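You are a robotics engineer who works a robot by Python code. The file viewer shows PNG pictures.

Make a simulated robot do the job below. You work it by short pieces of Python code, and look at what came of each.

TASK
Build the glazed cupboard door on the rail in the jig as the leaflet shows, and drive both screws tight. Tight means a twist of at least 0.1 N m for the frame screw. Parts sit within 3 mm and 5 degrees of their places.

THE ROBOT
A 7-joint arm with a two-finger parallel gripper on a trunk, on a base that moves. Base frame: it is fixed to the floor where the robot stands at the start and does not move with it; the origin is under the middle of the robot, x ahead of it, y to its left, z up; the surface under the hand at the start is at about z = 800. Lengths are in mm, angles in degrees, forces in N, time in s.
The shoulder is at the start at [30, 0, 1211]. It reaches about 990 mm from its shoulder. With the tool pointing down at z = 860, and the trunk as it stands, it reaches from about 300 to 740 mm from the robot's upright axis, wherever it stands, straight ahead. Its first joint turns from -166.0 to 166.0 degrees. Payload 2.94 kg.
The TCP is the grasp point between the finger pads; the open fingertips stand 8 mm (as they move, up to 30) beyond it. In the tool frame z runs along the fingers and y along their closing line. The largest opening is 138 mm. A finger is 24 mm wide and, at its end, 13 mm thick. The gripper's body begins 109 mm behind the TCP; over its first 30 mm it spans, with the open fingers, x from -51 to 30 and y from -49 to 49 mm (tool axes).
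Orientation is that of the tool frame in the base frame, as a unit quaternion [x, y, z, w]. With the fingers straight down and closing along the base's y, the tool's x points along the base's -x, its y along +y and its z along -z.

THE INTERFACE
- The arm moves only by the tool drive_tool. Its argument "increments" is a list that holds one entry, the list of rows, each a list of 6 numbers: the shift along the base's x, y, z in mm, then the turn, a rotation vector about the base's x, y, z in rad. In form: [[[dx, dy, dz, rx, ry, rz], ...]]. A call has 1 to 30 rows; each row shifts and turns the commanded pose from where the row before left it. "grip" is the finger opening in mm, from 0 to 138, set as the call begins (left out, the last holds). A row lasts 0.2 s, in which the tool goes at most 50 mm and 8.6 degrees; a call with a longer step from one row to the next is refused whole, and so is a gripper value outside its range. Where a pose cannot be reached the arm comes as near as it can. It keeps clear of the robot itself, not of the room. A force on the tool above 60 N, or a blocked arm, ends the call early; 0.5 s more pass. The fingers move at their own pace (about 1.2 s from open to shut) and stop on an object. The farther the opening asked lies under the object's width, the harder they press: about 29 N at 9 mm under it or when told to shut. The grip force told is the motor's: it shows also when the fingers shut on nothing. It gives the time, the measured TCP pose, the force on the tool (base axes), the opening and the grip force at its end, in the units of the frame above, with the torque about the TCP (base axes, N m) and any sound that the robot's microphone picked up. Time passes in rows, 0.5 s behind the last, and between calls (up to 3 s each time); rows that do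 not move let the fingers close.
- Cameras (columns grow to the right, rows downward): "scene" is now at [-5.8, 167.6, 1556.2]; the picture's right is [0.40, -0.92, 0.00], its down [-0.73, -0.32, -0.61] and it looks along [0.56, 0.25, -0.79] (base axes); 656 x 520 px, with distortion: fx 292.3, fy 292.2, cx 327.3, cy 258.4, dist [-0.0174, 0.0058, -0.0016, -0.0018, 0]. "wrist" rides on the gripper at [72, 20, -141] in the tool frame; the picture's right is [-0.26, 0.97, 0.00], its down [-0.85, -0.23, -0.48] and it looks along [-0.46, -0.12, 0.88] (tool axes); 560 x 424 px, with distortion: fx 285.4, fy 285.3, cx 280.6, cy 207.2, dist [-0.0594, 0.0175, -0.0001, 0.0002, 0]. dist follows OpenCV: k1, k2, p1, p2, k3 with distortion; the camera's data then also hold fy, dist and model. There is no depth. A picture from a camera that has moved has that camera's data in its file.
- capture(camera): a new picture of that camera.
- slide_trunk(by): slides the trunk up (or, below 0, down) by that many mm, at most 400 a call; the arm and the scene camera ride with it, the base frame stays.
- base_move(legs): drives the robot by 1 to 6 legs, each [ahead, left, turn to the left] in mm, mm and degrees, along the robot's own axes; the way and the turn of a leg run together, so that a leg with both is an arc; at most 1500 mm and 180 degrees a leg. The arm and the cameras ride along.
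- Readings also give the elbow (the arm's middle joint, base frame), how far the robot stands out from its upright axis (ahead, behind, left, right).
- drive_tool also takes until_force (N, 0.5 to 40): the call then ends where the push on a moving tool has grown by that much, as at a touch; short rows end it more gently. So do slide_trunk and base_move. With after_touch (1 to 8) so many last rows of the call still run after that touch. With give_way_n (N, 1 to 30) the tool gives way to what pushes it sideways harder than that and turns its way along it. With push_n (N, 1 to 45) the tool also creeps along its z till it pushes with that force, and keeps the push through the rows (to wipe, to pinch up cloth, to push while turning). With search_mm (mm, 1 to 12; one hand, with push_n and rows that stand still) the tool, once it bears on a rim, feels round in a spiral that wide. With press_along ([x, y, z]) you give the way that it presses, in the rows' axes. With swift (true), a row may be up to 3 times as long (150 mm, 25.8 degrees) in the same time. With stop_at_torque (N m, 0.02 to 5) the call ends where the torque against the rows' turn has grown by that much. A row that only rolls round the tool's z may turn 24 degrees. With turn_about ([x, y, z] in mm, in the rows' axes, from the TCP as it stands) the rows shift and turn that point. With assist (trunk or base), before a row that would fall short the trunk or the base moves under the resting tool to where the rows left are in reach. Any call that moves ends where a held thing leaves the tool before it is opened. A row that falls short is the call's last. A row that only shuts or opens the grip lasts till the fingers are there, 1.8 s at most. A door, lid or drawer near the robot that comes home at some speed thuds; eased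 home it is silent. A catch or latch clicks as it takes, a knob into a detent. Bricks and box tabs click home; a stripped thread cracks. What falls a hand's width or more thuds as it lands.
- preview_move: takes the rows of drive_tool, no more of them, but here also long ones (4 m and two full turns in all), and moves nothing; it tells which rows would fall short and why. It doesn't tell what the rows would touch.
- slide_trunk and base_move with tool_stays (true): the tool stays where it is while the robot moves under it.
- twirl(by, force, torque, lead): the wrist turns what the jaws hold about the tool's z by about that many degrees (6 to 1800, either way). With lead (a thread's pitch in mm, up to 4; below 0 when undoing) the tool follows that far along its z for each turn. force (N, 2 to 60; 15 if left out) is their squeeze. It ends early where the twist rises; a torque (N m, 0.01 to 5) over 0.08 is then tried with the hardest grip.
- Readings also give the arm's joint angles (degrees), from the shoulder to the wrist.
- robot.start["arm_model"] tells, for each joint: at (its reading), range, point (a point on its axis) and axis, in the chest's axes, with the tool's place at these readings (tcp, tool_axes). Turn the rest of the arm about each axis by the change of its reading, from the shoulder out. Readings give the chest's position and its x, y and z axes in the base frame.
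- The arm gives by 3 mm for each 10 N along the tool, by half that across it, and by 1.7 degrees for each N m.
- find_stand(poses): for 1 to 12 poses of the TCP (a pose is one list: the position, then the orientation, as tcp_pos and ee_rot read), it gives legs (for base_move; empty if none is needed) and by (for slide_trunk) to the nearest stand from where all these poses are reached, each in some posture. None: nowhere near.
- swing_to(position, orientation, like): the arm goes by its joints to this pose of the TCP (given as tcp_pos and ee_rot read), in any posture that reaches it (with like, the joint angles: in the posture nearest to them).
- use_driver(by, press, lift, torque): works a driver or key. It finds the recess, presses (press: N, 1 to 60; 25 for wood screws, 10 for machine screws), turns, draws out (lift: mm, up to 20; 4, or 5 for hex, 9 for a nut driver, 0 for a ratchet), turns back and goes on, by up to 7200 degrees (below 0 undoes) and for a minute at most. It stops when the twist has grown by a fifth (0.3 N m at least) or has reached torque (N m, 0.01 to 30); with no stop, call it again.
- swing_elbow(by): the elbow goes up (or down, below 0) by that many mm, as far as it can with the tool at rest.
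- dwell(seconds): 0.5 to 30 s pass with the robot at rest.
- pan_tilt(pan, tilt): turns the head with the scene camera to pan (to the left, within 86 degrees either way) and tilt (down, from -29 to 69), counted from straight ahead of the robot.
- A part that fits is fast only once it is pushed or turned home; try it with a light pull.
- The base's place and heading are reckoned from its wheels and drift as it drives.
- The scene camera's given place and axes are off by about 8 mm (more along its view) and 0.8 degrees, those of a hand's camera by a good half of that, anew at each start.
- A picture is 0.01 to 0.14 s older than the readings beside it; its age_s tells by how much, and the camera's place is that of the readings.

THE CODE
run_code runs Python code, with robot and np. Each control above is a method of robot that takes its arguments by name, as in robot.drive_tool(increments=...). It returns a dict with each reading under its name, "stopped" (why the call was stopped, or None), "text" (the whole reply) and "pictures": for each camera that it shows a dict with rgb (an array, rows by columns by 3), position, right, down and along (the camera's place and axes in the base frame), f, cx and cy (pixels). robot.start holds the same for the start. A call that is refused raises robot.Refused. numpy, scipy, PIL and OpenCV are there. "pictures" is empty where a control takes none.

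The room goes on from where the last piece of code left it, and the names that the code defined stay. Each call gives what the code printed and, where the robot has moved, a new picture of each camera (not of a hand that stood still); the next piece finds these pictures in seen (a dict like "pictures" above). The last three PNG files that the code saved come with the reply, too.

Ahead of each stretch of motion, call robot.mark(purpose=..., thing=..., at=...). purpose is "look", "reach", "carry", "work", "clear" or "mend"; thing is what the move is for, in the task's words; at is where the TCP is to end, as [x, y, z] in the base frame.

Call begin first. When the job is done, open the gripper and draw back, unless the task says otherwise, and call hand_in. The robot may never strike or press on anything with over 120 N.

Request:
begin()

```text
The code runs in /workdir/runs/start0.
time: 0.0
tcp_pos: [406.7, 148.9, 1120.7]
ee_rot: [0.0, 1.0, 0.0, 0.0]
wrist_force: [-0.5, -0.3, -0.5]
torque: [0.03, 0.01, 0.02]
grip_width: 138.0
grasp_force: 0.1
joint angles: [-23.2, 9.8, -1.9, 114.2, 0.4, 56.0, 21.2]
elbow: [118.5, 35.1, 1559.6]
trunk travel left (down, up): [-431.0, 23.0]
robot x, y, heading: [0.9, 0.4, -0.1]
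stands out: [457.0, 283.0, 283.0, 283.0]
chest position: [0.3, -0.3, 1209.6]
chest axes: [[1.0, 0.0, 0.0], [0.0, 1.0, 0.0], [0.0, 0.0, 1.0]]
head pan, tilt: [23.7, 52.4]
at 0 s; pictures: scene, wrist
```

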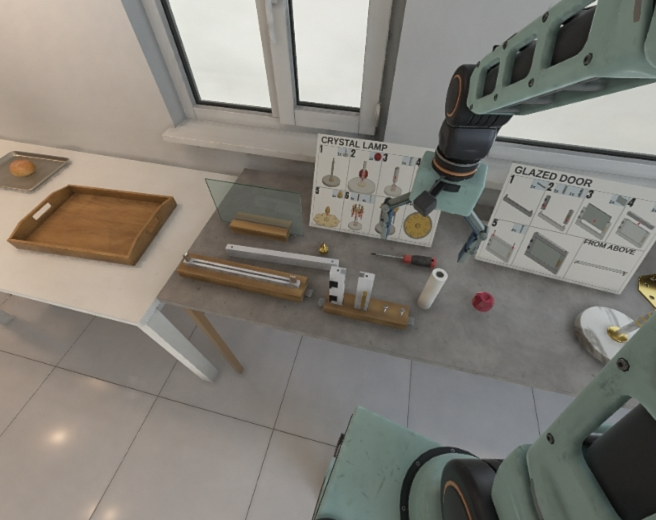

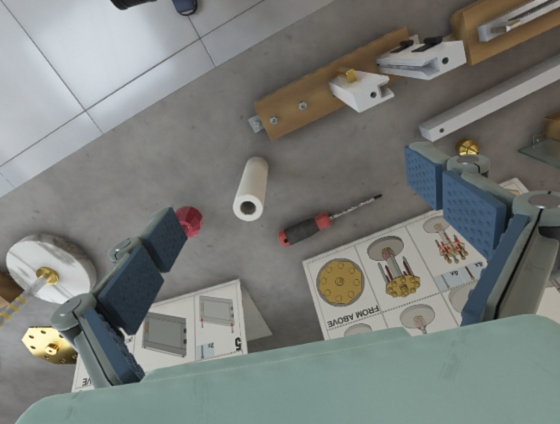

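```python
import cv2, PIL.Image as I
print(robot.start.keys())
print(robot.start['text'])
print(robot.start['arm_model'])
P=robot.start['pictures']
for k in P: print(k,{a:b for a,b in P[k].items() if a!='rgb'})
def crop(p,x0,y0,x1,y1,s=4,name='c.png'):
    im=p['rgb'] if isinstance(p,dict) else p
    c=cv2.resize(np.ascontiguousarray(im[y0:y1,x0:x1]),None,fx=s,fy=s,interpolation=cv2.INTER_CUBIC)
    I.fromarray(c).save(name)
crop(P['scene'],470,150,656,300,6,'a.png')
crop(P['scene'],165,165,465,345,4,'b.png')
```

```text
dict_keys(['stopped', 'text', 'time', 'tcp_pos', 'ee_rot', 'wrist_force', 'torque', 'grip_width', 'grasp_force', 'joint angles', 'elbow', 'trunk travel left (down, up)', 'robot x, y, heading', 'stands out', 'chest position', 'chest axes', 'head pan, tilt', 'pictures', 'arm_model'])
time: 0.0
tcp_pos: [406.7, 148.9, 1120.7]
ee_rot: [0.0, 1.0, 0.0, 0.0]
wrist_force: [-0.5, -0.3, -0.5]
torque: [0.03, 0.01, 0.02]
grip_width: 138.0
grasp_force: 0.1
joint angles: [-23.2, 9.8, -1.9, 114.2, 0.4, 56.0, 21.2]
elbow: [118.5, 35.1, 1559.6]
trunk travel left (down, up): [-431.0, 23.0]
robot x, y, heading: [0.9, 0.4, -0.1]
stands out: [457.0, 283.0, 283.0, 283.0]
chest position: [0.3, -0.3, 1209.6]
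chest axes: [[1.0, 0.0, 0.0], [0.0, 1.0, 0.0], [0.0, 0.0, 1.0]]
head pan, tilt: [23.7, 52.4]
{'at': [-23.24, 9.83, -1.88, 114.18, 0.37, 55.96, 21.16], 'range': [[-164.0, 164.0], [-84.0, 118.0], [-147.0, 147.0], [2.0, 147.0], [-164.0, 164.0], [-115.0, 115.0], [-172.0, 172.0]], 'point': [[30.0, 0.0, -140.0], [30.0, 0.0, 0.0], [47.0, 7.3, 106.4], [117.9, 36.5, 348.9], [222.2, 77.2, 314.6], [406.2, 148.4, 181.4], [406.2, 148.4, 111.4]], 'axis': [[0.0, 0.0, -1.0], [-0.3945, 0.9189, 0.0], [0.1569, 0.0674, 0.9853], [-0.3647, 0.9311, -0.0056], [0.773, 0.2994, -0.5594], [-0.3613, 0.9325, -0.0002], [0.0006, 0.0, -1.0]], 'slides': [False, False, False, False, False, False, False], 'tcp': [406.3, 148.4, -90.6], 'tool_axes': [[-1.0, -0.0004, -0.0006], [-0.0004, 1.0, 0.0], [0.0006, 0.0, -1.0]]}
scene {'position': array([  -5.8,  167.6, 1556.2]), 'right': array([ 0.4022, -0.9156,  0.    ]), 'down': array([-0.7255, -0.3187, -0.61  ]), 'along': array([ 0.5585,  0.2453, -0.7924]), 'f': 292.3, 'cx': 327.3, 'cy': 258.4, 'fy': 292.2, 'dist': array([-0.0174,  0.0058, -0.0016, -0.0018,  0.    ]), 'model': 'radial', 'age_s': 0.034}
wrist {'position': array([ 334.5,  167.6, 1261.3]), 'right': array([ 2.626e-01,  9.649e-01, -9.000e-04]), 'down': array([ 0.8484, -0.2304,  0.4767]), 'along': array([ 0.4597, -0.126 , -0.8791]), 'f': 285.4, 'cx': 280.6, 'cy': 207.2, 'fy': 285.3, 'dist': array([-0.0594,  0.0175, -0.0001,  0.0002,  0.    ]), 'model': 'radial', 'age_s': 0.042}
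at 0 s; pictures: a.png, b.png
```

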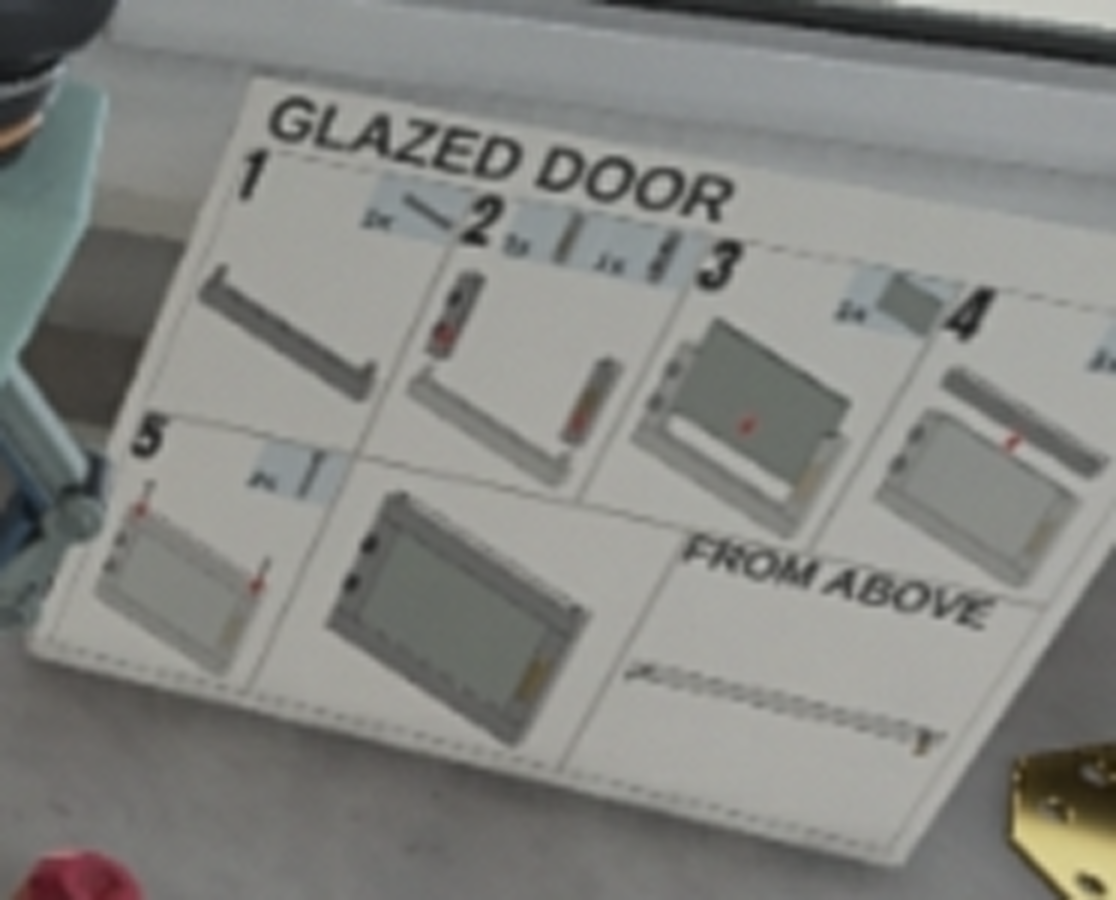

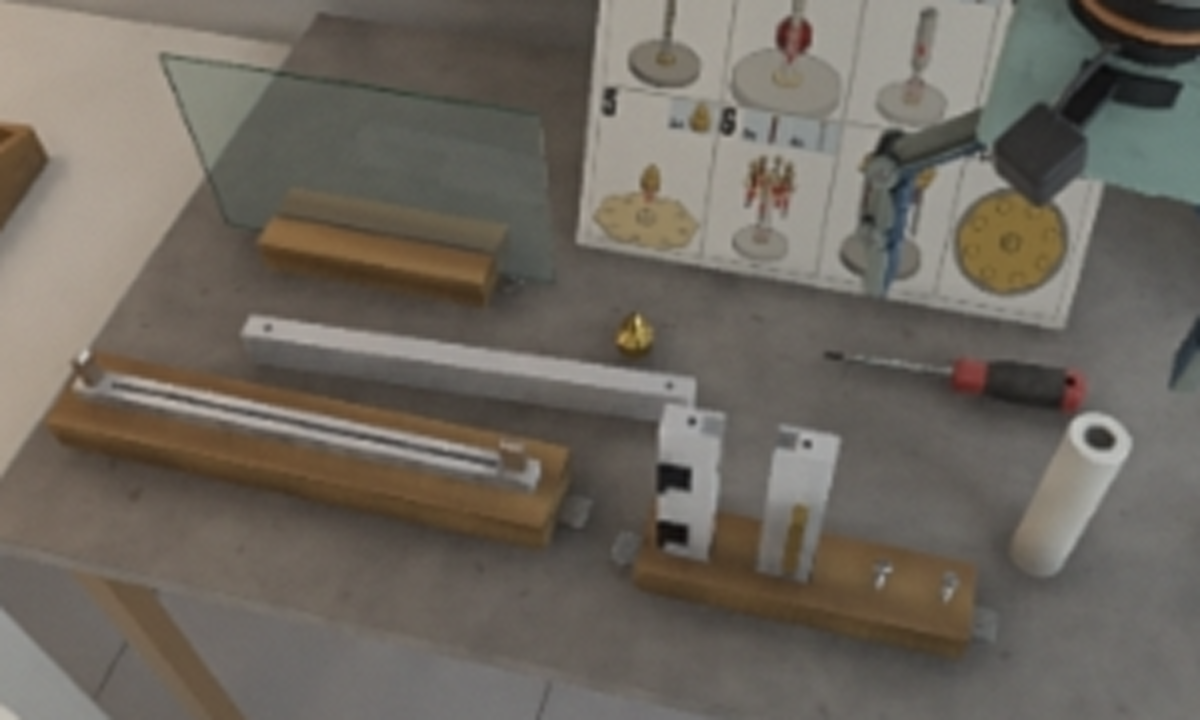

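```python
from scipy.spatial.transform import Rotation as Rot
np.set_printoptions(precision=2,suppress=True)
def Kof(p): return np.array([[p['f'],0,p['cx']],[0,p['fy'],p['cy']],[0,0,1.]])
def Rof(p): return np.array([p['right'],p['down'],p['along']]).T
def ray(p,u,v):
    n=cv2.undistortPoints(np.array([[[u,v]]],float),Kof(p),np.array(p['dist'],float))[0,0]
    d=Rof(p)@np.array([n[0],n[1],1.]); return np.array(p['position'],float),d/np.linalg.norm(d)
def atz(p,u,v,z):
    o,d=ray(p,u,v); return o+d*(z-o[2])/d[2]
def proj(p,X):
    X=np.atleast_2d(np.array(X,float)); c=(X-p['position'])@Rof(p)
    r,_=cv2.projectPoints(c,np.zeros(3),np.zeros(3),Kof(p),np.array(p['dist'],float)); return r[:,0]
def tri(obs):
    A=np.zeros((3,3));b=np.zeros(3)
    for p,u,v in obs:
        o,d=ray(p,u,v);M=np.eye(3)-np.outer(d,d);A+=M;b+=M@o
    X=np.linalg.solve(A,b)
    return X,[np.round(proj(p,X)[0]-[u,v],1) for p,u,v in obs]
def cap(cam,n=6):
    ps=[robot.capture(camera=cam)['pictures'][cam] for i in range(n)]
    p=dict(ps[-1]); p['rgb']=np.mean([q['rgb'].astype(float) for q in ps],0).round().astype(np.uint8); return p
def crop(p,x0,y0,x1,y1,s=4,name='c.png',gam=1.0,pts=None,step=None):
    im=p['rgb'] if isinstance(p,dict) else p
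    c=cv2.resize(np.ascontiguousarray(im[y0:y1,x0:x1]),None,fx=s,fy=s,interpolation=cv2.INTER_CUBIC)
    if gam!=1: c=(255*(c/255.)**gam).astype(np.uint8)
    step=step or (10 if s>=6 else 20)
    for x in range(-(-x0//step)*step,x1,step):
        X=int((x-x0+.5)*s); cv2.line(c,(X,0),(X,8),(255,255,0),1); cv2.putText(c,str(x),(X-12,20),0,.38,(255,255,0),1)
    for y in range(-(-y0//step)*step,y1,step):
        Y=int((y-y0+.5)*s); cv2.line(c,(0,Y),(8,Y),(255,255,0),1); cv2.putText(c,str(y),(10,Y+4),0,.38,(255,255,0),1)
    if pts is not None:
        for u,v in pts: cv2.circle(c,(int((u-x0+.5)*s),int((v-y0+.5)*s)),2,(255,0,0),-1)
    I.fromarray(c).save(name)
S0=cap('scene');W0=cap('wrist')
crop(S0,310,245,450,335,9,'a.png')
crop(S0,170,170,345,310,7,'b.png')
crop(W0,240,0,560,260,4,'c.png')
```

```text
at 0 s; pictures: a.png, b.png, c.png
```

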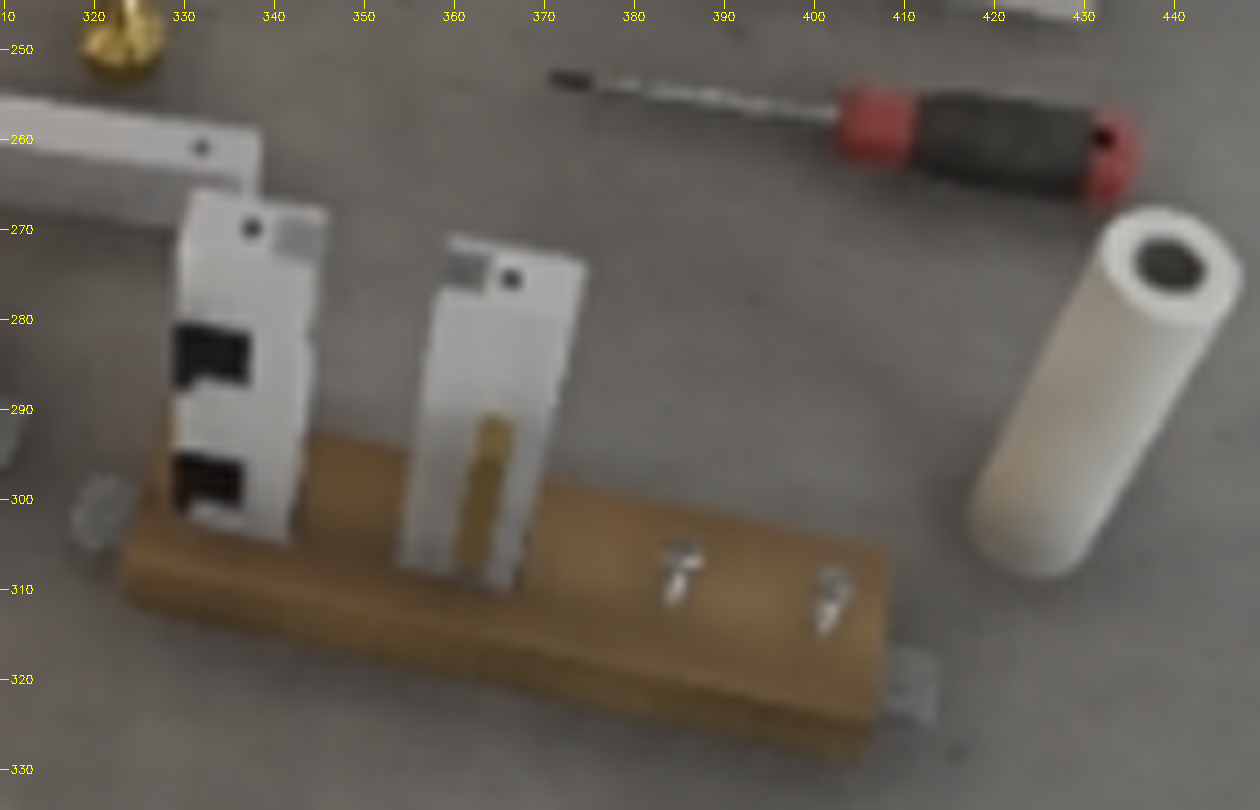

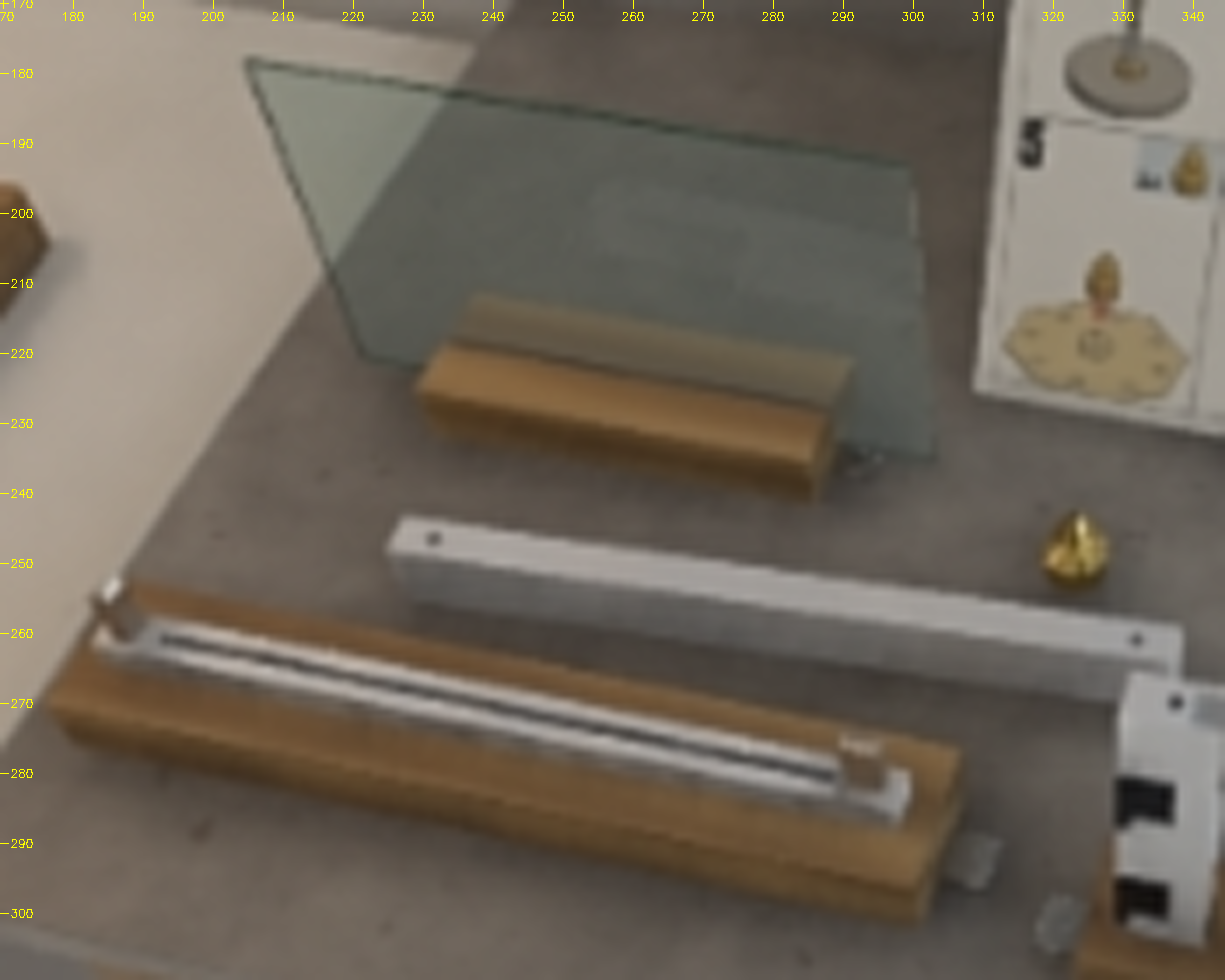

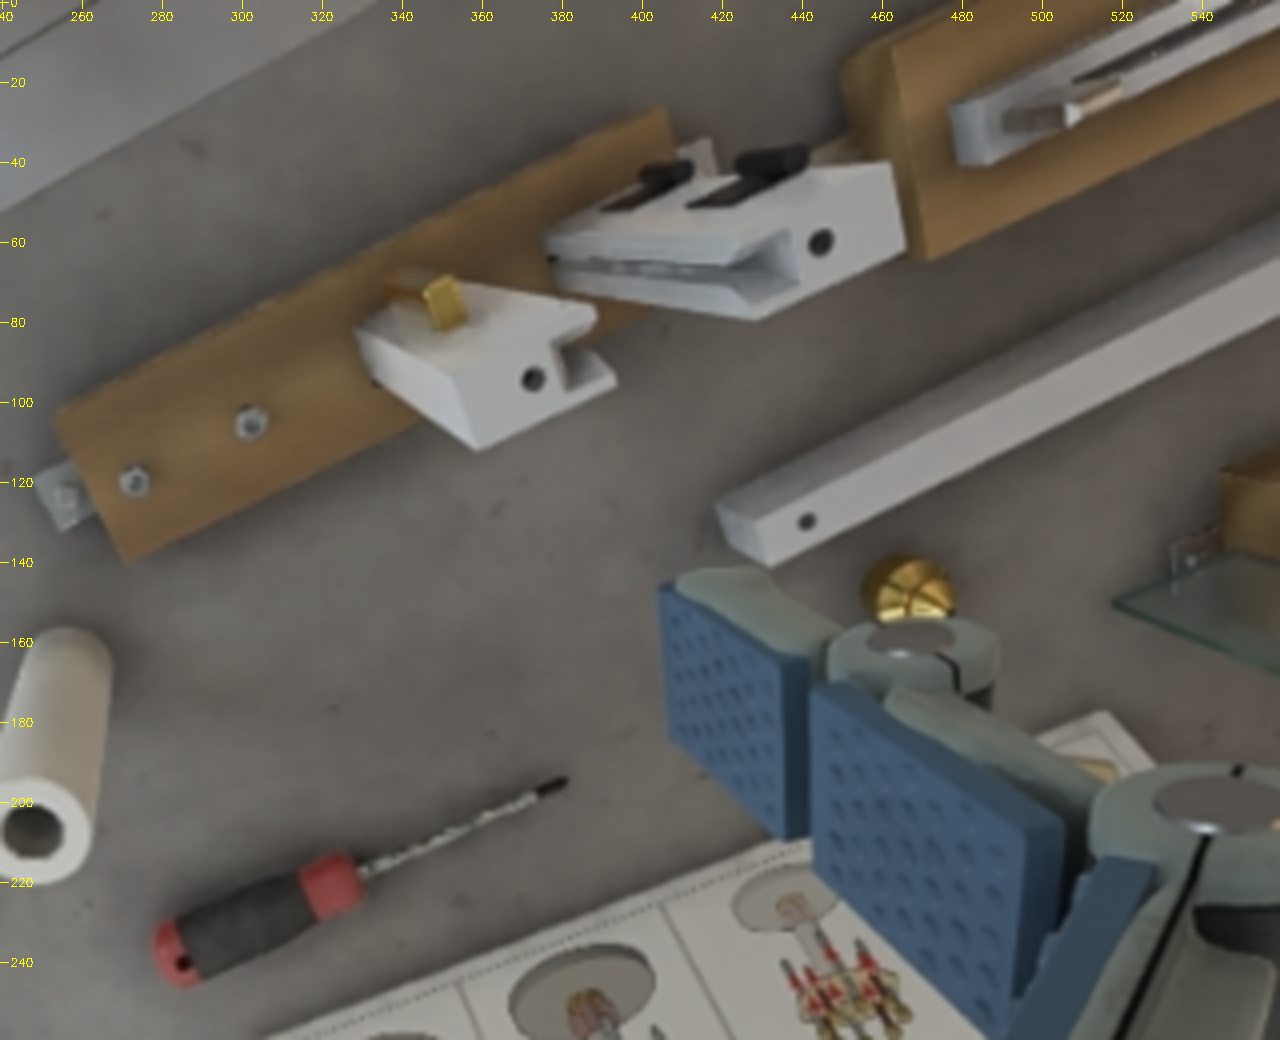

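```python
pairs={'hingehole':((337.5,269.9),(444.6,60)),'handlehole':((366.3,275.4),(372.7,94.2)),'screw1':((385.3,306.5),(302.3,105.2)),'screw2':((402.2,309.7),(273.3,119.7)),
'railhole':((332,260.8),(441.2,129.8)),'tip':((370.7,253),(381.3,194.5)),'hang':((432.2,259.8),(285.5,240)),'tube':((439.5,274),(247.8,207.3)),
'blockFR':((408.3,305.6),(271.5,140)),'jigFR':((306.8,276.8),(471,64.5)),'jigNR':((301,295),(462.5,11.5)),'toprailFR':((338.6,259),(432.5,141)),'brailFR':((299.5,280),(486,40.5))}
for k,(s,w) in pairs.items(): print(k,*tri([(S0,*s),(W0,*w)]))
for k,(u,v,z) in {'tenonL':(185.5,254,865),'tenonR':(292.5,276,865),'holeL':(231.5,246.5,830),'holeR':(332,260.8,830),'paneBL':(221.5,220.5,805),'paneBR':(303.2,235,805),'paneTL':(205,178.3,950),'paneTR':(299.7,193.2,950),'tableNL':(158,298,800),'tableN':(560,393,800),'leafBL':(475,258,800),'leafBR':(620,294,800),'leaf2BL':(309,225,800),'leaf2BR':(431,246,800)}.items(): print(k,atz(S0,u,v,z))
crop(S0,480,160,656,300,7,'a.png')
crop(W0,60,260,290,400,5,'b.png')
```

```text
hingehole [375.03 307.62 983.76] [array([0.2, 0.3]), array([1. , 0.2])]
handlehole [387.05 239.89 985.78] [array([-0.1, -0.1]), array([-0.5, -0. ])]
screw1 [401.81 177.69 854.65] [array([-0.6, -0.3]), array([-1.4,  0.3])]
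screw2 [410.61 133.67 854.09] [array([-0.8, -0.2]), array([-1.5,  0.5])]
railhole [487.29 368.08 851.56] [array([0.2, 0.3]), array([0.7, 0.3])]
tip [577.61 274.41 835.34] [array([-0.1, -0.2]), array([-0.4, -0.1])]
hang [628.99  92.92 832.12] [array([-1.3,  0.1]), array([-1.8,  1.3])]
tube [490.78  78.71 945.72] [array([-1.6,  0.3]), array([-2.4,  2. ])]
blockFR [443.82 120.45 830.36] [array([-0.9, -0.2]), array([-1.6,  0.6])]
jigFR [410.67 415.63 840.32] [array([0.3, 0.4]), array([1.1, 0.3])]
jigNR [344.76 400.25 847.43] [array([0.5, 0.6]), array([1.8, 0.2])]
toprailFR [498.08 351.6  857.48] [array([0. , 0.1]), array([0.1, 0.1])]
brailFR [383.86 424.92 855.11] [array([0.2, 0.4]), array([1. , 0.2])]
tenonL [324.03 780.48 865.  ]
tenonR [383.42 446.93 865.  ]
holeL [425.7  695.74 830.  ]
holeR [503.29 375.2  830.  ]
paneBL [528.01 818.37 805.  ]
paneBR [583.6 517.4 805. ]
paneTL [565.37 861.86 950.  ]
paneTR [624.43 539.56 950.  ]
tableNL [189.18 800.99 800.  ]
tableN [ 375.52 -285.21  800.  ]
leafBL [723.68 -42.74 800.  ]
leafBR [ 757.82 -466.11  800.  ]
leaf2BL [638.98 522.3  800.  ]
leaf2BR [716.8 101.2 800. ]
at 0 s; pictures: a.png, b.png
```

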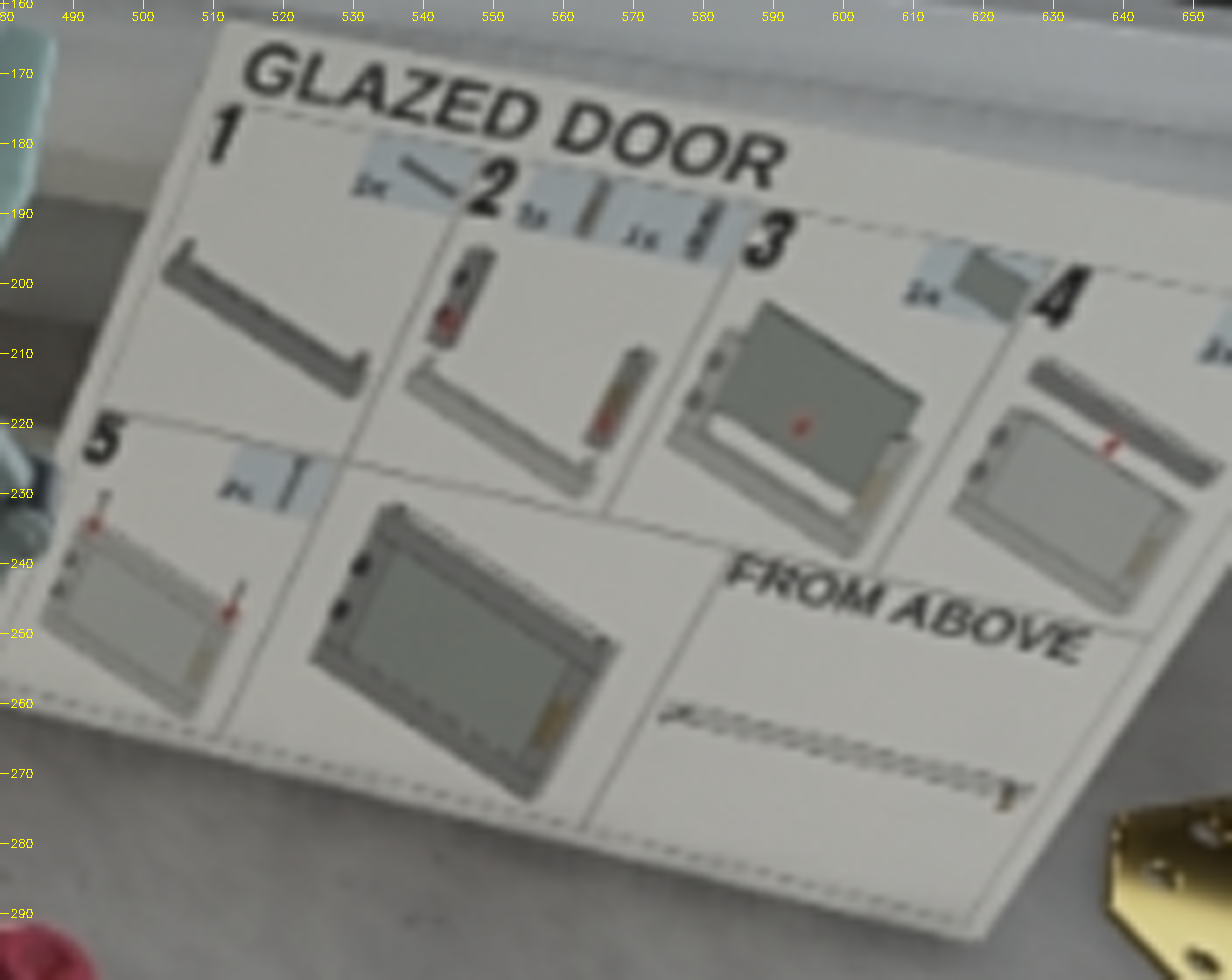

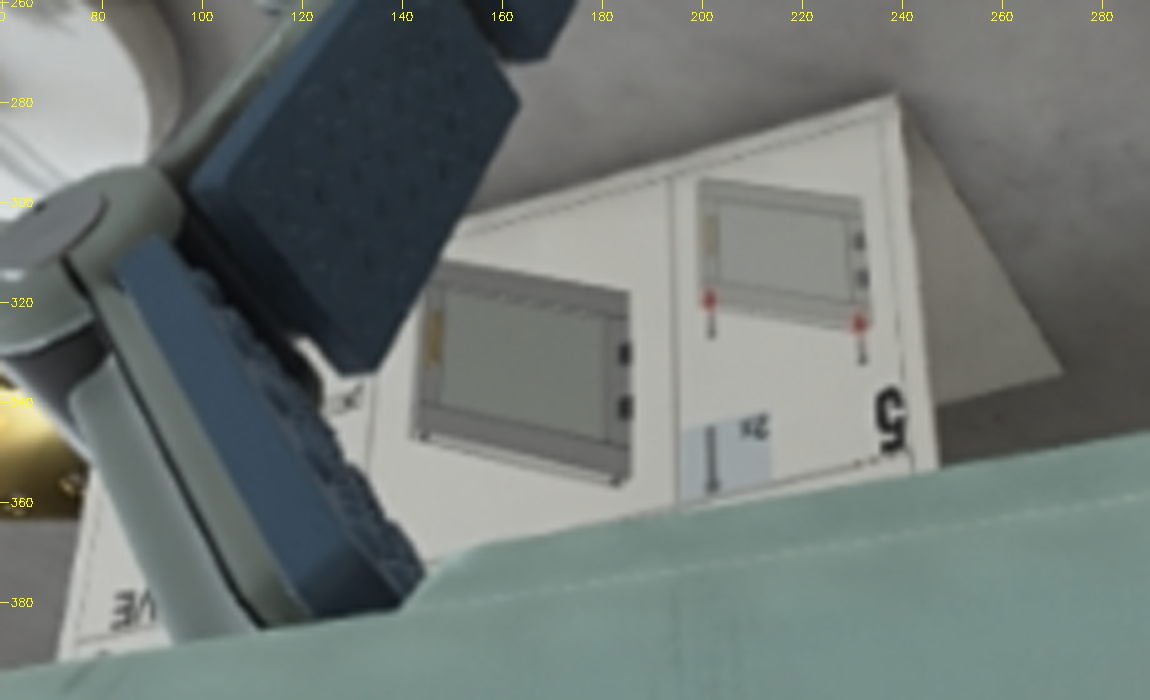

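```python
TH=np.radians(10.3)
def W(u,v,z,th=None):
    th=TH if th is None else th
    return np.array([u*np.cos(th)-v*np.sin(th),u*np.sin(th)+v*np.cos(th),z])
def UV(X,th=None):
    th=TH if th is None else th
    X=np.array(X,float); return np.array([X[0]*np.cos(th)+X[1]*np.sin(th),-X[0]*np.sin(th)+X[1]*np.cos(th),X[2]])
R0=Rot.from_quat([0,1,0,0])
def down(yaw): return Rot.from_euler('z',yaw,degrees=True)*R0
def pose(X,R): return [float(a) for a in X]+[float(a) for a in R.as_quat()]
for yaw in (100.3,-79.7):
    ps=[pose(W(*a),down(yaw)) for a in [(424,236,990),(424,167,990),(450,706,1010),(450,371,1010),(660,557,980),(450,538,1190),(545,435,840),(427,103,880),(450,700,1230),(450,380,1230)]]
    print(robot.find_stand(poses=ps)['text'])
robot.mark(purpose='look',thing='floor beside the table',at=[406.7,148.9,1120.7])
r=robot.pan_tilt(pan=50,tilt=66); print(r['text'])
```

```text
legs: [[75.0, 375.0, 0.0]]
by: 0.0
legs: [[75.0, 375.0, 0.0]]
by: 0.0
time: 1.3
tcp_pos: [406.7, 148.9, 1120.6]
ee_rot: [0.0, 1.0, 0.0, 0.0]
wrist_force: [0.2, -0.4, 0.7]
torque: [0.0, 0.02, -0.02]
grip_width: 138.0
grasp_force: 0.0
joint angles: [-23.2, 9.8, -1.9, 114.2, 0.4, 56.0, 21.2]
elbow: [118.5, 35.1, 1559.6]
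trunk travel left (down, up): [-431.0, 23.0]
robot x, y, heading: [0.9, 0.4, -0.1]
stands out: [457.0, 283.0, 286.0, 283.0]
chest position: [0.3, -0.3, 1209.6]
chest axes: [[1.0, 0.0, 0.0], [0.0, 1.0, 0.0], [0.0, 0.0, 1.0]]
head pan, tilt: [50.0, 66.0]
at 1 s; pictures: scene, wrist
```

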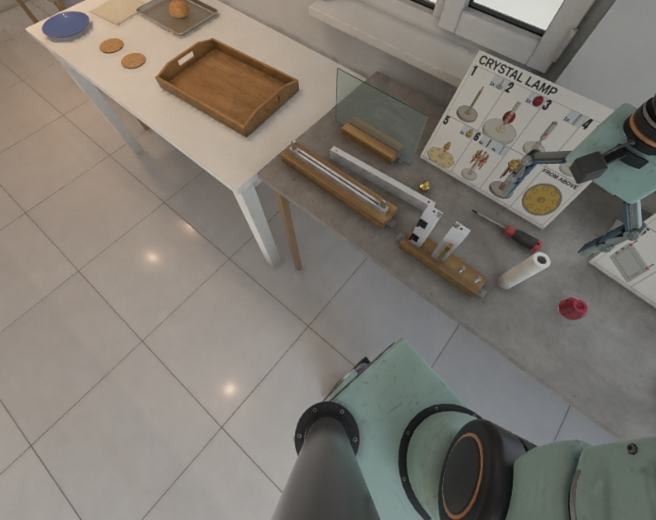

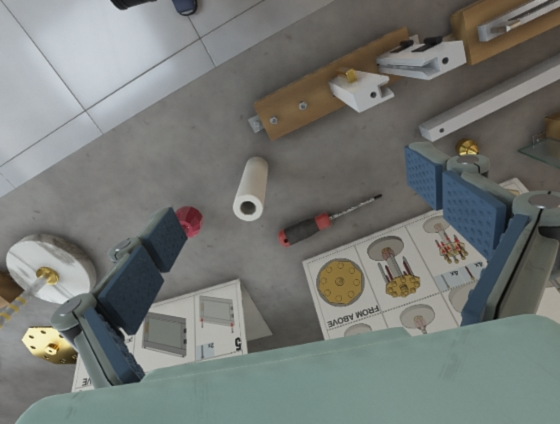

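```python
S1=cap('scene')
print(S1['position'])
print('leg',UV(atz(S1,298,269,0)),'leg2',UV(atz(S1,274,265,0)),'tablecorner',UV(atz(S1,257,175,800)),UV(atz(S1,620,438,800)))
for z in (200,300,400): print('basecorner',atz(S1,404,339,z))
from scipy.optimize import least_squares
AM=robot.start['arm_model']; q0=np.array(AM['at']); AX=np.array(AM['axis']); AX/=np.linalg.norm(AX,axis=1)[:,None]; PT=np.array(AM['point']); RG=np.array(AM['range'])
def fk(q):
    R=np.eye(3);t=np.zeros(3);pts=[]
    for i in range(7):
        pts.append(R@PT[i]+t)
        Ri=Rot.from_rotvec(AX[i]*np.radians(q[i]-q0[i])).as_matrix(); ti=PT[i]-Ri@PT[i]
        t=R@ti+t; R=R@Ri
    return R@np.array(AM['tcp'])+t, R@np.array(AM['tool_axes']).T, np.array(pts)
def ik(X,R,qi,w=0.002):
    def f(q):
        p,Rm,_=fk(q); return np.r_[p-X,300*(Rot.from_matrix(Rm)*R.inv()).as_rotvec(),w*(q-qi),0.01*q[2]]
    s=least_squares(f,np.clip(qi,RG[:,0]+1,RG[:,1]-1),bounds=(RG[:,0],RG[:,1])); return s.x,np.linalg.norm(s.fun[:6])
# in work frame with base heading along u
for bu,bv in [(60,300),(90,260)]:
  print('base',bu,bv)
  for yaw in (90,):
    for nm,a in [('hinge',(424,236,990)),('handle',(424,167,990)),('tL',(450,706,1010)),('tR',(450,371,1010)),('pane',(660,557,980)),('pane up',(450,538,1190)),('rail',(545,435,840)),('screw',(427,103,880)),('drvL',(450,700,1230)),('drvR',(450,380,1230))]:
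        q,e=ik(np.array(a)-[bu,bv,1210],down(yaw),q0); print(nm,q.round(0),round(e,1))
  for el in (90,60,45):
    for yaw in (90,-90,0,180):
        R=Rot.from_euler('x',90-el,degrees=True)*down(yaw)
        if yaw in (0,180): continue
        q,e=ik(np.array([633,0,830])-[bu,bv,1210],R,q0); print('driver',el,yaw,q.round(0),round(e,1))
```

```text
[ -39.1  183.7 1538.9]
leg [363.59 710.47   0.  ] leg2 [294.34 832.15   0.  ] tablecorner [327.03 753.6  800.  ] [ 325.84 -377.63  800.  ]
basecorner [352.66 115.32 200.  ]
basecorner [323.4  120.43 300.  ]
basecorner [294.14 125.53 400.  ]
base 60 300
hinge [  12.   16.    1.  133.   -1.   31. -100.] 0.0
handle [  23.   18.    1.  130.   -1.   32. -111.] 0.0
tL [-47.  38.   2.  91.  -1.  51. -40.] 0.0
tR [-10.  16.   1. 128.  -1.  36. -78.] 0.0
pane [-23.  53.   2.  68.  -1.  59. -65.] 0.0
pane up [-33.  10.   1. 102.  -0.  68. -56.] 0.0
rail [-13.  50.   4. 105.  -8.  25. -67.] 0.0
screw [  35.   38.    6.  124.  -11.   19. -110.] 0.0
drvL [-47.  26.   1.  73.  -1.  82. -42.] 0.0
drvR [-13.  -2.  -1. 108.  -0.  73. -77.] 0.0
driver 90 90 [  30.   67.    2.   67.   -3.   46. -117.] 0.0
driver 90 -90 [28. 67. -2. 67.  3. 46. 60.] 0.0
driver 60 90 [  39.   92.    1.   20.   22.   88. -133.] 0.0
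driver 60 -90 [39. 92.  0. 20. 23. 88. 46.] 0.0
driver 45 90 [  45.   99.   24.   11.    9.   97. -132.] 32.5
driver 45 -90 [42. 99. -5. 11. 38. 98. 45.] 32.6
base 90 260
hinge [  5.  12.   1. 140.  -0.  28. -94.] 0.0
handle [  18.   14.    1.  137.   -0.   29. -107.] 0.0
tL [-52.  39.   2.  88.  -1.  53. -35.] 0.0
tR [-18.  14.   1. 131.  -0.  35. -71.] 0.0
pane [-28.  51.   2.  71.  -2.  58. -60.] 0.0
pane up [-39.  10.   1. 102.  -0.  68. -50.] 0.0
rail [-19.  49.   4. 109.  -8.  23. -61.] 0.0
screw [  33.   35.    7.  132.  -18.   13. -101.] 0.0
drvL [-52.  28.   1.  69.  -1.  83. -36.] 0.0
drvR [-21.  -4.  -0. 111.  -0.  73. -70.] 0.0
driver 90 90 [  29.   61.    3.   81.   -5.   38. -114.] 0.0
driver 90 -90 [25. 61. -3. 81.  4. 38. 61.] 0.0
driver 60 90 [  39.   76.    3.   54.   22.   71. -139.] 0.0
driver 60 -90 [38. 76. -0. 54. 25. 71. 40.] 0.0
driver 45 90 [  42.   94.    2.   23.   30.   95. -138.] 0.0
driver 45 -90 [42. 94.  1. 23. 32. 95. 42.] 0.0
at 1 s; pictures: none, as the robot has not moved
```

```python
robot.mark(purpose='reach',thing='door parts and jig',at=[float(a) for a in W(482,449,1121)])
r=robot.base_move(legs=[[47,305,10.4]]); print(r['text'])
r=robot.pan_tilt(pan=-3,tilt=56); print(r['text'])
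S2=cap('scene');W2=cap('wrist')
```

```text
time: 4.6
tcp_pos: [396.3, 521.7, 1120.0]
ee_rot: [-0.088, 0.996, 0.0, 0.001]
wrist_force: [-0.6, -0.5, 0.5]
torque: [-0.02, 0.02, 0.0]
grip_width: 138.0
grasp_force: 0.0
joint angles: [-23.2, 9.8, -1.9, 114.2, 0.3, 56.0, 21.2]
elbow: [134.1, 363.4, 1559.1]
trunk travel left (down, up): [-431.0, 23.0]
robot x, y, heading: [23.6, 305.3, 10.0]
stands out: [457.0, 283.0, 285.0, 283.0]
chest position: [22.1, 304.1, 1210.5]
chest axes: [[0.9847, 0.1745, -0.0001], [-0.1745, 0.9847, 0.0003], [0.0001, -0.0003, 1.0]]
head pan, tilt: [50.0, 66.0]
time: 6.2
tcp_pos: [396.1, 522.2, 1119.9]
ee_rot: [-0.088, 0.996, 0.0, 0.001]
wrist_force: [0.1, 0.2, 0.8]
torque: [-0.01, -0.02, -0.01]
grip_width: 138.0
grasp_force: 0.1
joint angles: [-23.2, 9.8, -1.9, 114.2, 0.4, 56.0, 21.2]
elbow: [127.6, 360.2, 1560.8]
trunk travel left (down, up): [-431.0, 23.0]
robot x, y, heading: [23.6, 305.6, 10.1]
stands out: [457.0, 283.0, 283.0, 283.0]
chest position: [22.0, 304.6, 1210.5]
chest axes: [[0.9847, 0.1745, 0.0], [-0.1745, 0.9847, 0.0], [0.0, 0.0, 1.0]]
head pan, tilt: [-2.9, 56.0]
at 6 s; pictures: scene, wrist
```

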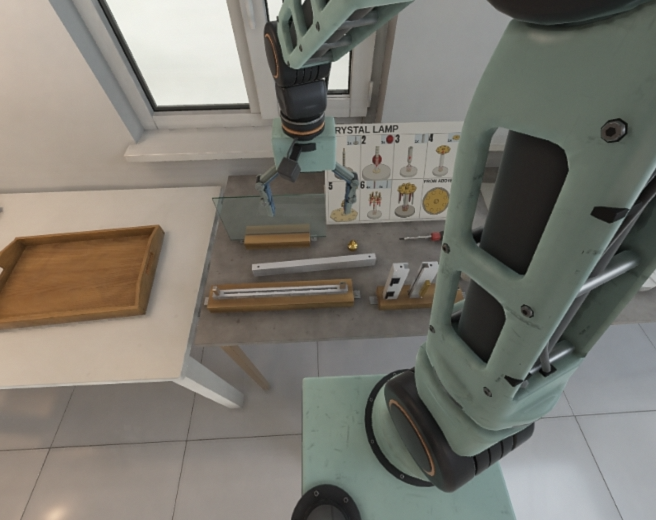

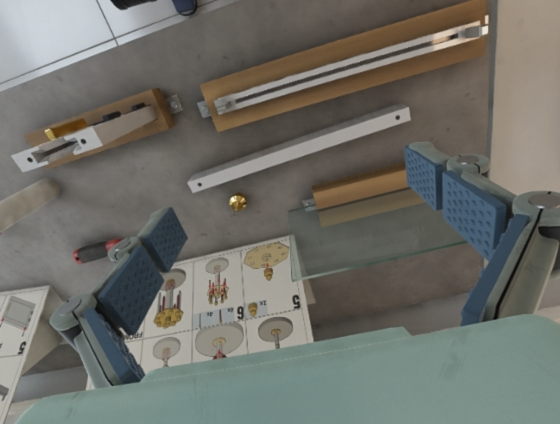

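```python
def state():
    return robot.capture(camera='wrist')
print(state()['text'])
W2['tcp']=np.array(r['tcp_pos']);W2['q']=np.array(r['ee_rot'])
W0['tcp']=np.array(robot.start['tcp_pos']);W0['q']=np.array(robot.start['ee_rot'])
print(repr(r['ee_rot']),W2['position'],list(W2['right']))
crop(W2,0,70,260,215,5,'a.png',step=10)
crop(W2,370,0,510,135,8,'b.png')
crop(S2,195,185,450,320,5,'c.png',step=10)
```

```text
taken
[-0.088, 0.996, 0.0, 0.001] [ 322.3  529.2 1261.3] [np.float64(0.089), np.float64(0.996), np.float64(0.0012)]
at 6 s; pictures: a.png, b.png, c.png
```

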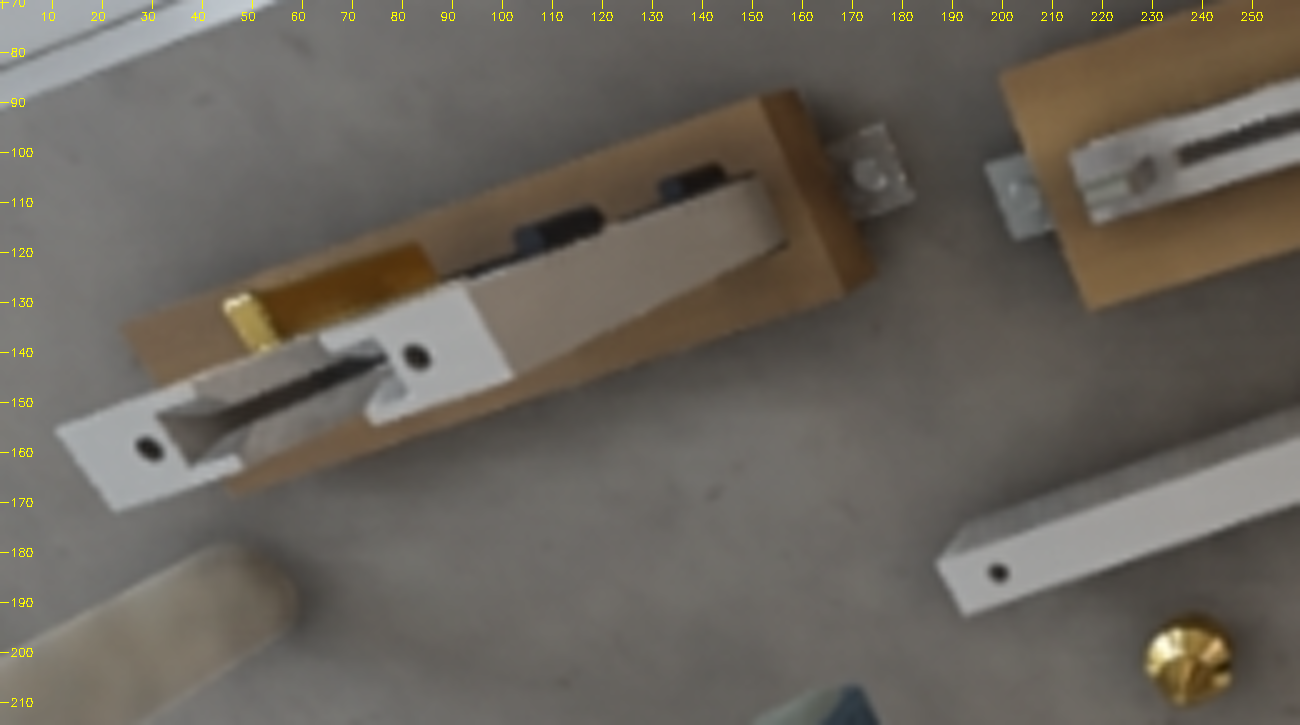

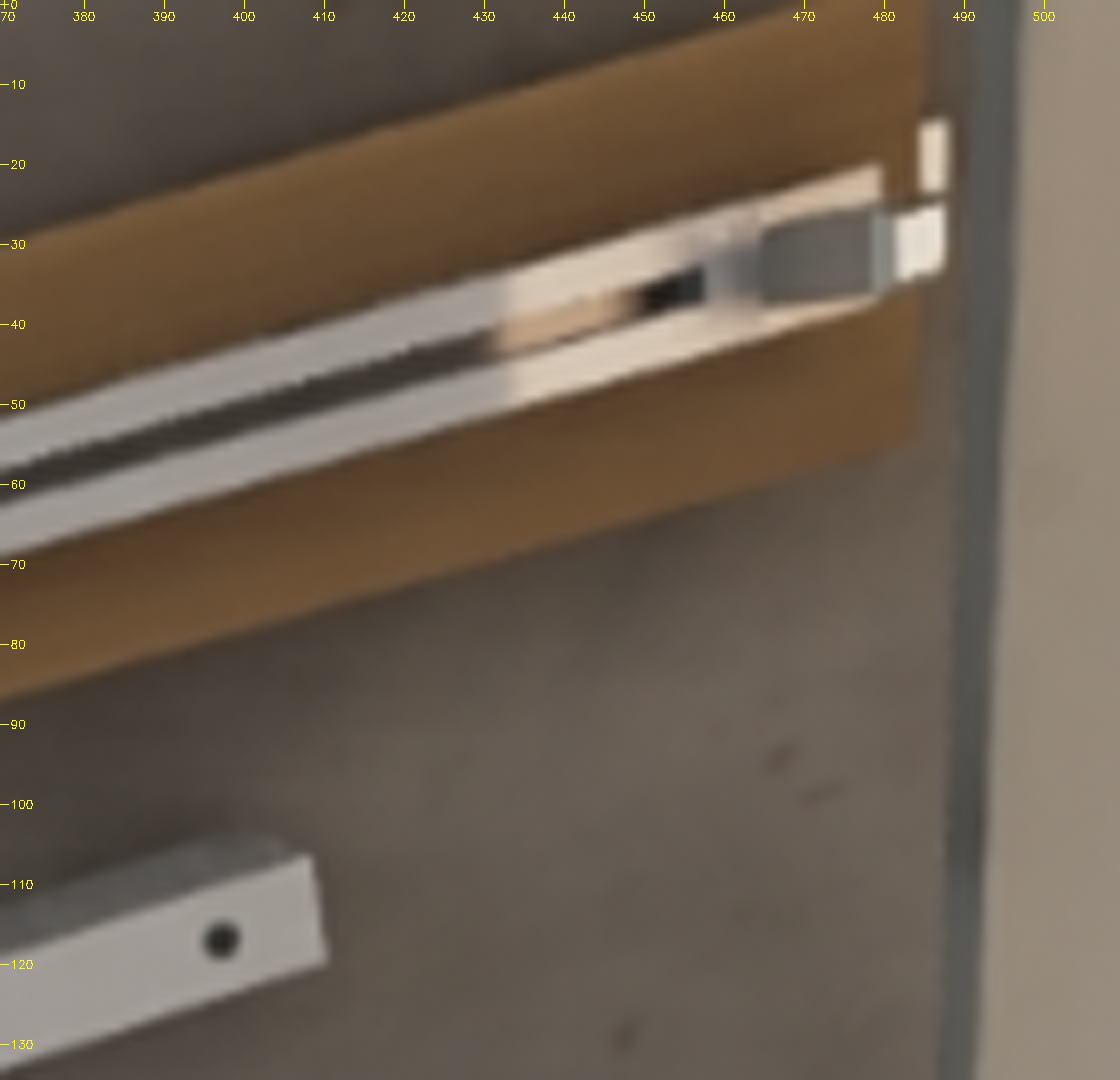

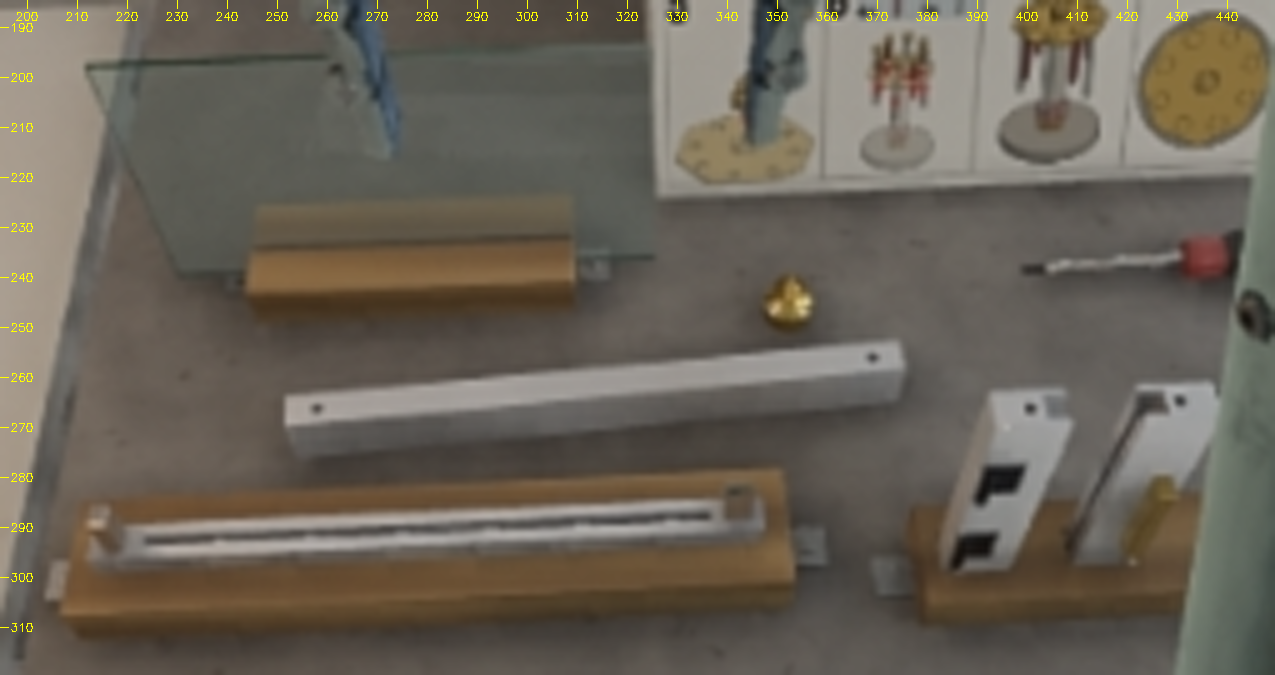

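```python
PICS={'S0':S0,'W0':W0,'S2':S2,'W2':W2}
PRE={'S0','W0','S1'}
OBS={}
def ob(pic,**kw):
    for k,v in kw.items(): OBS.setdefault(k,{})[pic]=v
for k,(s,w) in pairs.items(): ob('S0',**{k:s}); ob('W0',**{k:w})
ob('S0',railholeL=(231.5,246.5),paneBL=(221.5,220.5),paneBR=(303.2,235),paneTL=(205,178.3),paneTR=(299.7,193.2),tenL=(185.5,253.3),tenR=(292.5,275.6))
ob('W0',paneBR=(517.8,150.3),hingeNL=(462,39.8),hingeFL=(465.6,61.6),handleNR=(352.5,92.5),handleFR=(359,111.8),toprailNR=(428,129.7))
ob('W2',hingehole=(82.8,140.8),handlehole=(29.5,159),railhole=(199.3,184),railholeL=(397.2,117),toprailFR=(192.7,192.7),toprailNR=(186.7,182),jigFR=(217.5,131.5),jigNR=(199.5,84.5),brailFR=(218.3,114.5),
   hingeNL=(93,126),hingeFL=(102.3,144.8),handleNR=(10.5,155.5),handleFR=(22.5,172),tenL=(484.6,30),tenR=(220.5,107.3))
ob('S2',hingehole=(400.6,266.2),handlehole=(430.5,264.7),railhole=(369,256),railholeL=(258,266.2),tip=(398.6,238.4),jigFR=(351,278.3),toprailFR=(374.4,252.7),paneBL=(230.3,239),paneBR=(325.5,235.7),paneTL=(211.8,197.8),tenL=(214.3,287.2),tenR=(342.7,283))
def corr(name,cal,dl=None):
    p=PICS[name] if isinstance(name,str) else name
    isS=p['f']>290
    e=cal[6:12] if isS else cal[0:6]
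    R=Rof(p); U,_,V=np.linalg.svd(R); R=U@V; t=np.array(p['position'],float)
    t=t+R@e[:3]; R=R@Rot.from_rotvec(np.radians(e[3:])).as_matrix()
    if isinstance(name,str) and name in PRE:
        B=Rot.from_euler('z',cal[14],degrees=True).as_matrix(); t=B@t+[cal[12],cal[13],0]; R=B@R
    if dl is not None:
        t=t+dl[:3]; R=Rot.from_rotvec(np.radians(dl[3:])).as_matrix()@R
    q=dict(p); q['position']=t; q['right'],q['down'],q['along']=R.T; return q
XS={};CAL=np.zeros(15);DL={}
EXTRA=[]
def ba(show=True):
    global CAL,XS,DL
    names=[k for k in OBS if len(OBS[k])>1]; pn=list(PICS)
    X0=[XS[k] if k in XS else tri([(corr(n,CAL),*uv) for n,uv in OBS[k].items()])[0] for k in names]
    x0=np.r_[CAL,np.concatenate([DL.get(n,np.zeros(6)) for n in pn]),np.ravel(X0)]
    sig=np.array([3,3,4,.35,.35,.35,5,5,8,.6,.6,.6,6,6,.5])
    idx={n:[i for i,k in enumerate(names) if n in OBS[k]] for n in pn}
    uvs={n:np.array([OBS[names[i]][n] for i in idx[n]]) for n in pn}
    def f(x,det=False):
        cal=x[:15];dl=x[15:15+6*len(pn)].reshape(-1,6);X=x[15+6*len(pn):].reshape(-1,3)
        res=[cal/sig,(dl/[.4,.4,.4,.08,.08,.08]).ravel()];D={}
        for j,n in enumerate(pn):
            if idx[n]:
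                e=proj(corr(n,cal,dl[j]),X[idx[n]])-uvs[n]; res.append(e.ravel()/.4); D[n]=e
        Xd=dict(zip(names,X))
        for g in EXTRA: res.append(np.atleast_1d(g(Xd,cal)))
        return D if det else np.concatenate(res)
    s=least_squares(f,x0,loss='soft_l1',f_scale=2.)
    CAL=s.x[:15];DL=dict(zip(pn,s.x[15:15+6*len(pn)].reshape(-1,6)));XS=dict(zip(names,s.x[15+6*len(pn):].reshape(-1,3)))
    sd=np.sqrt(np.diag(np.linalg.inv(s.jac.T@s.jac)))
    if show:
        print('cal',CAL,'\nsd',sd[:15])
        D=f(s.x,True)
        for n in D: print(n,'rms',np.sqrt((D[n]**2).mean()).round(2),DL[n],[(names[i],e.round(1)) for i,e in zip(idx[n],D[n]) if abs(e).max()>1])
        for i,k in enumerate(names): print(k,UV(XS[k]).round(1),sd[15+6*len(pn)+3*i:][:3].round(1))
ba()
```

```text
cal [ 1.08  1.11 -1.26  0.13 -0.05  0.3  -1.78  3.95  1.72 -0.01 -0.39 -0.25
  1.4  -0.17 -0.12] 
sd [2.59 2.72 3.79 0.28 0.23 0.27 3.06 3.47 4.38 0.28 0.25 0.3  1.91 3.3
 0.14]
S0 rms 0.27 [-0.05 -0.02  0.06  0.02 -0.   -0.02] [('jigNR', array([-0.6,  1.1]))]
W0 rms 0.09 [ 0.06  0.02  0.01  0.02 -0.    0.01] []
S2 rms 0.21 [ 0.04  0.02 -0.08 -0.01  0.01  0.02] []
W2 rms 0.14 [-0.04 -0.01  0.01 -0.01  0.01 -0.02] []
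hingehole [430.1 242.1 970.2] [3.9 3.5 5.2]
handlehole [430.6 171.1 969.9] [4.1 3.9 5.3]
screw1 [432.3 105.1 839. ] [4.7 4.5 7.4]
screw2 [432.2  59.2 840.8] [4.9 4.9 7.5]
railhole [558.6 283.8 828.9] [5.2 3.6 6.6]
tip [644.9 172.2 796.1] [6.6 4.4 7.6]
hang [644.8 -22.  818.1] [10.7  5.9 13. ]
tube [500.9 -10.  937.8] [5.9 5.5 7.4]
blockFR [463.3  39.8 816.4] [5.3 5.1 8.2]
jigFR [486.1 344.  824.7] [4.5 3.3 6.6]
jigNR [416.1 343.5 826.2] [4.  3.2 6.6]
toprailFR [569.7 266.9 829.9] [5.3 3.7 6.6]
brailFR [460.5 358.5 840.5] [4.2 3.2 6.5]
railholeL [536.4 610.4 832. ] [4.7 4.  7.6]
paneBL [661.3 715.5 805. ] [7.4 6.5 9.9]
paneBR [663.  409.8 802.8] [6.1 3.9 7.3]
paneTL [662.1 715.  986.6] [7.1 6.2 7.4]
tenL [448.3 707.8 875.6] [3.9 4.4 6.9]
tenR [449.2 372.5 871.7] [4.1 3.1 6.4]
hingeNL [420.  260.7 969.3] [3.8 3.4 5.3]
hingeFL [439.9 260.2 970.2] [3.9 3.4 5.2]
handleNR [420.7 153.7 970.4] [4.1 4.  5.3]
handleFR [440.8 153.5 970.2] [4.2 4.  5.3]
toprailNR [549.5 264.9 829. ] [5.1 3.7 6.6]
at 6 s; pictures: none, as the robot has not moved
```

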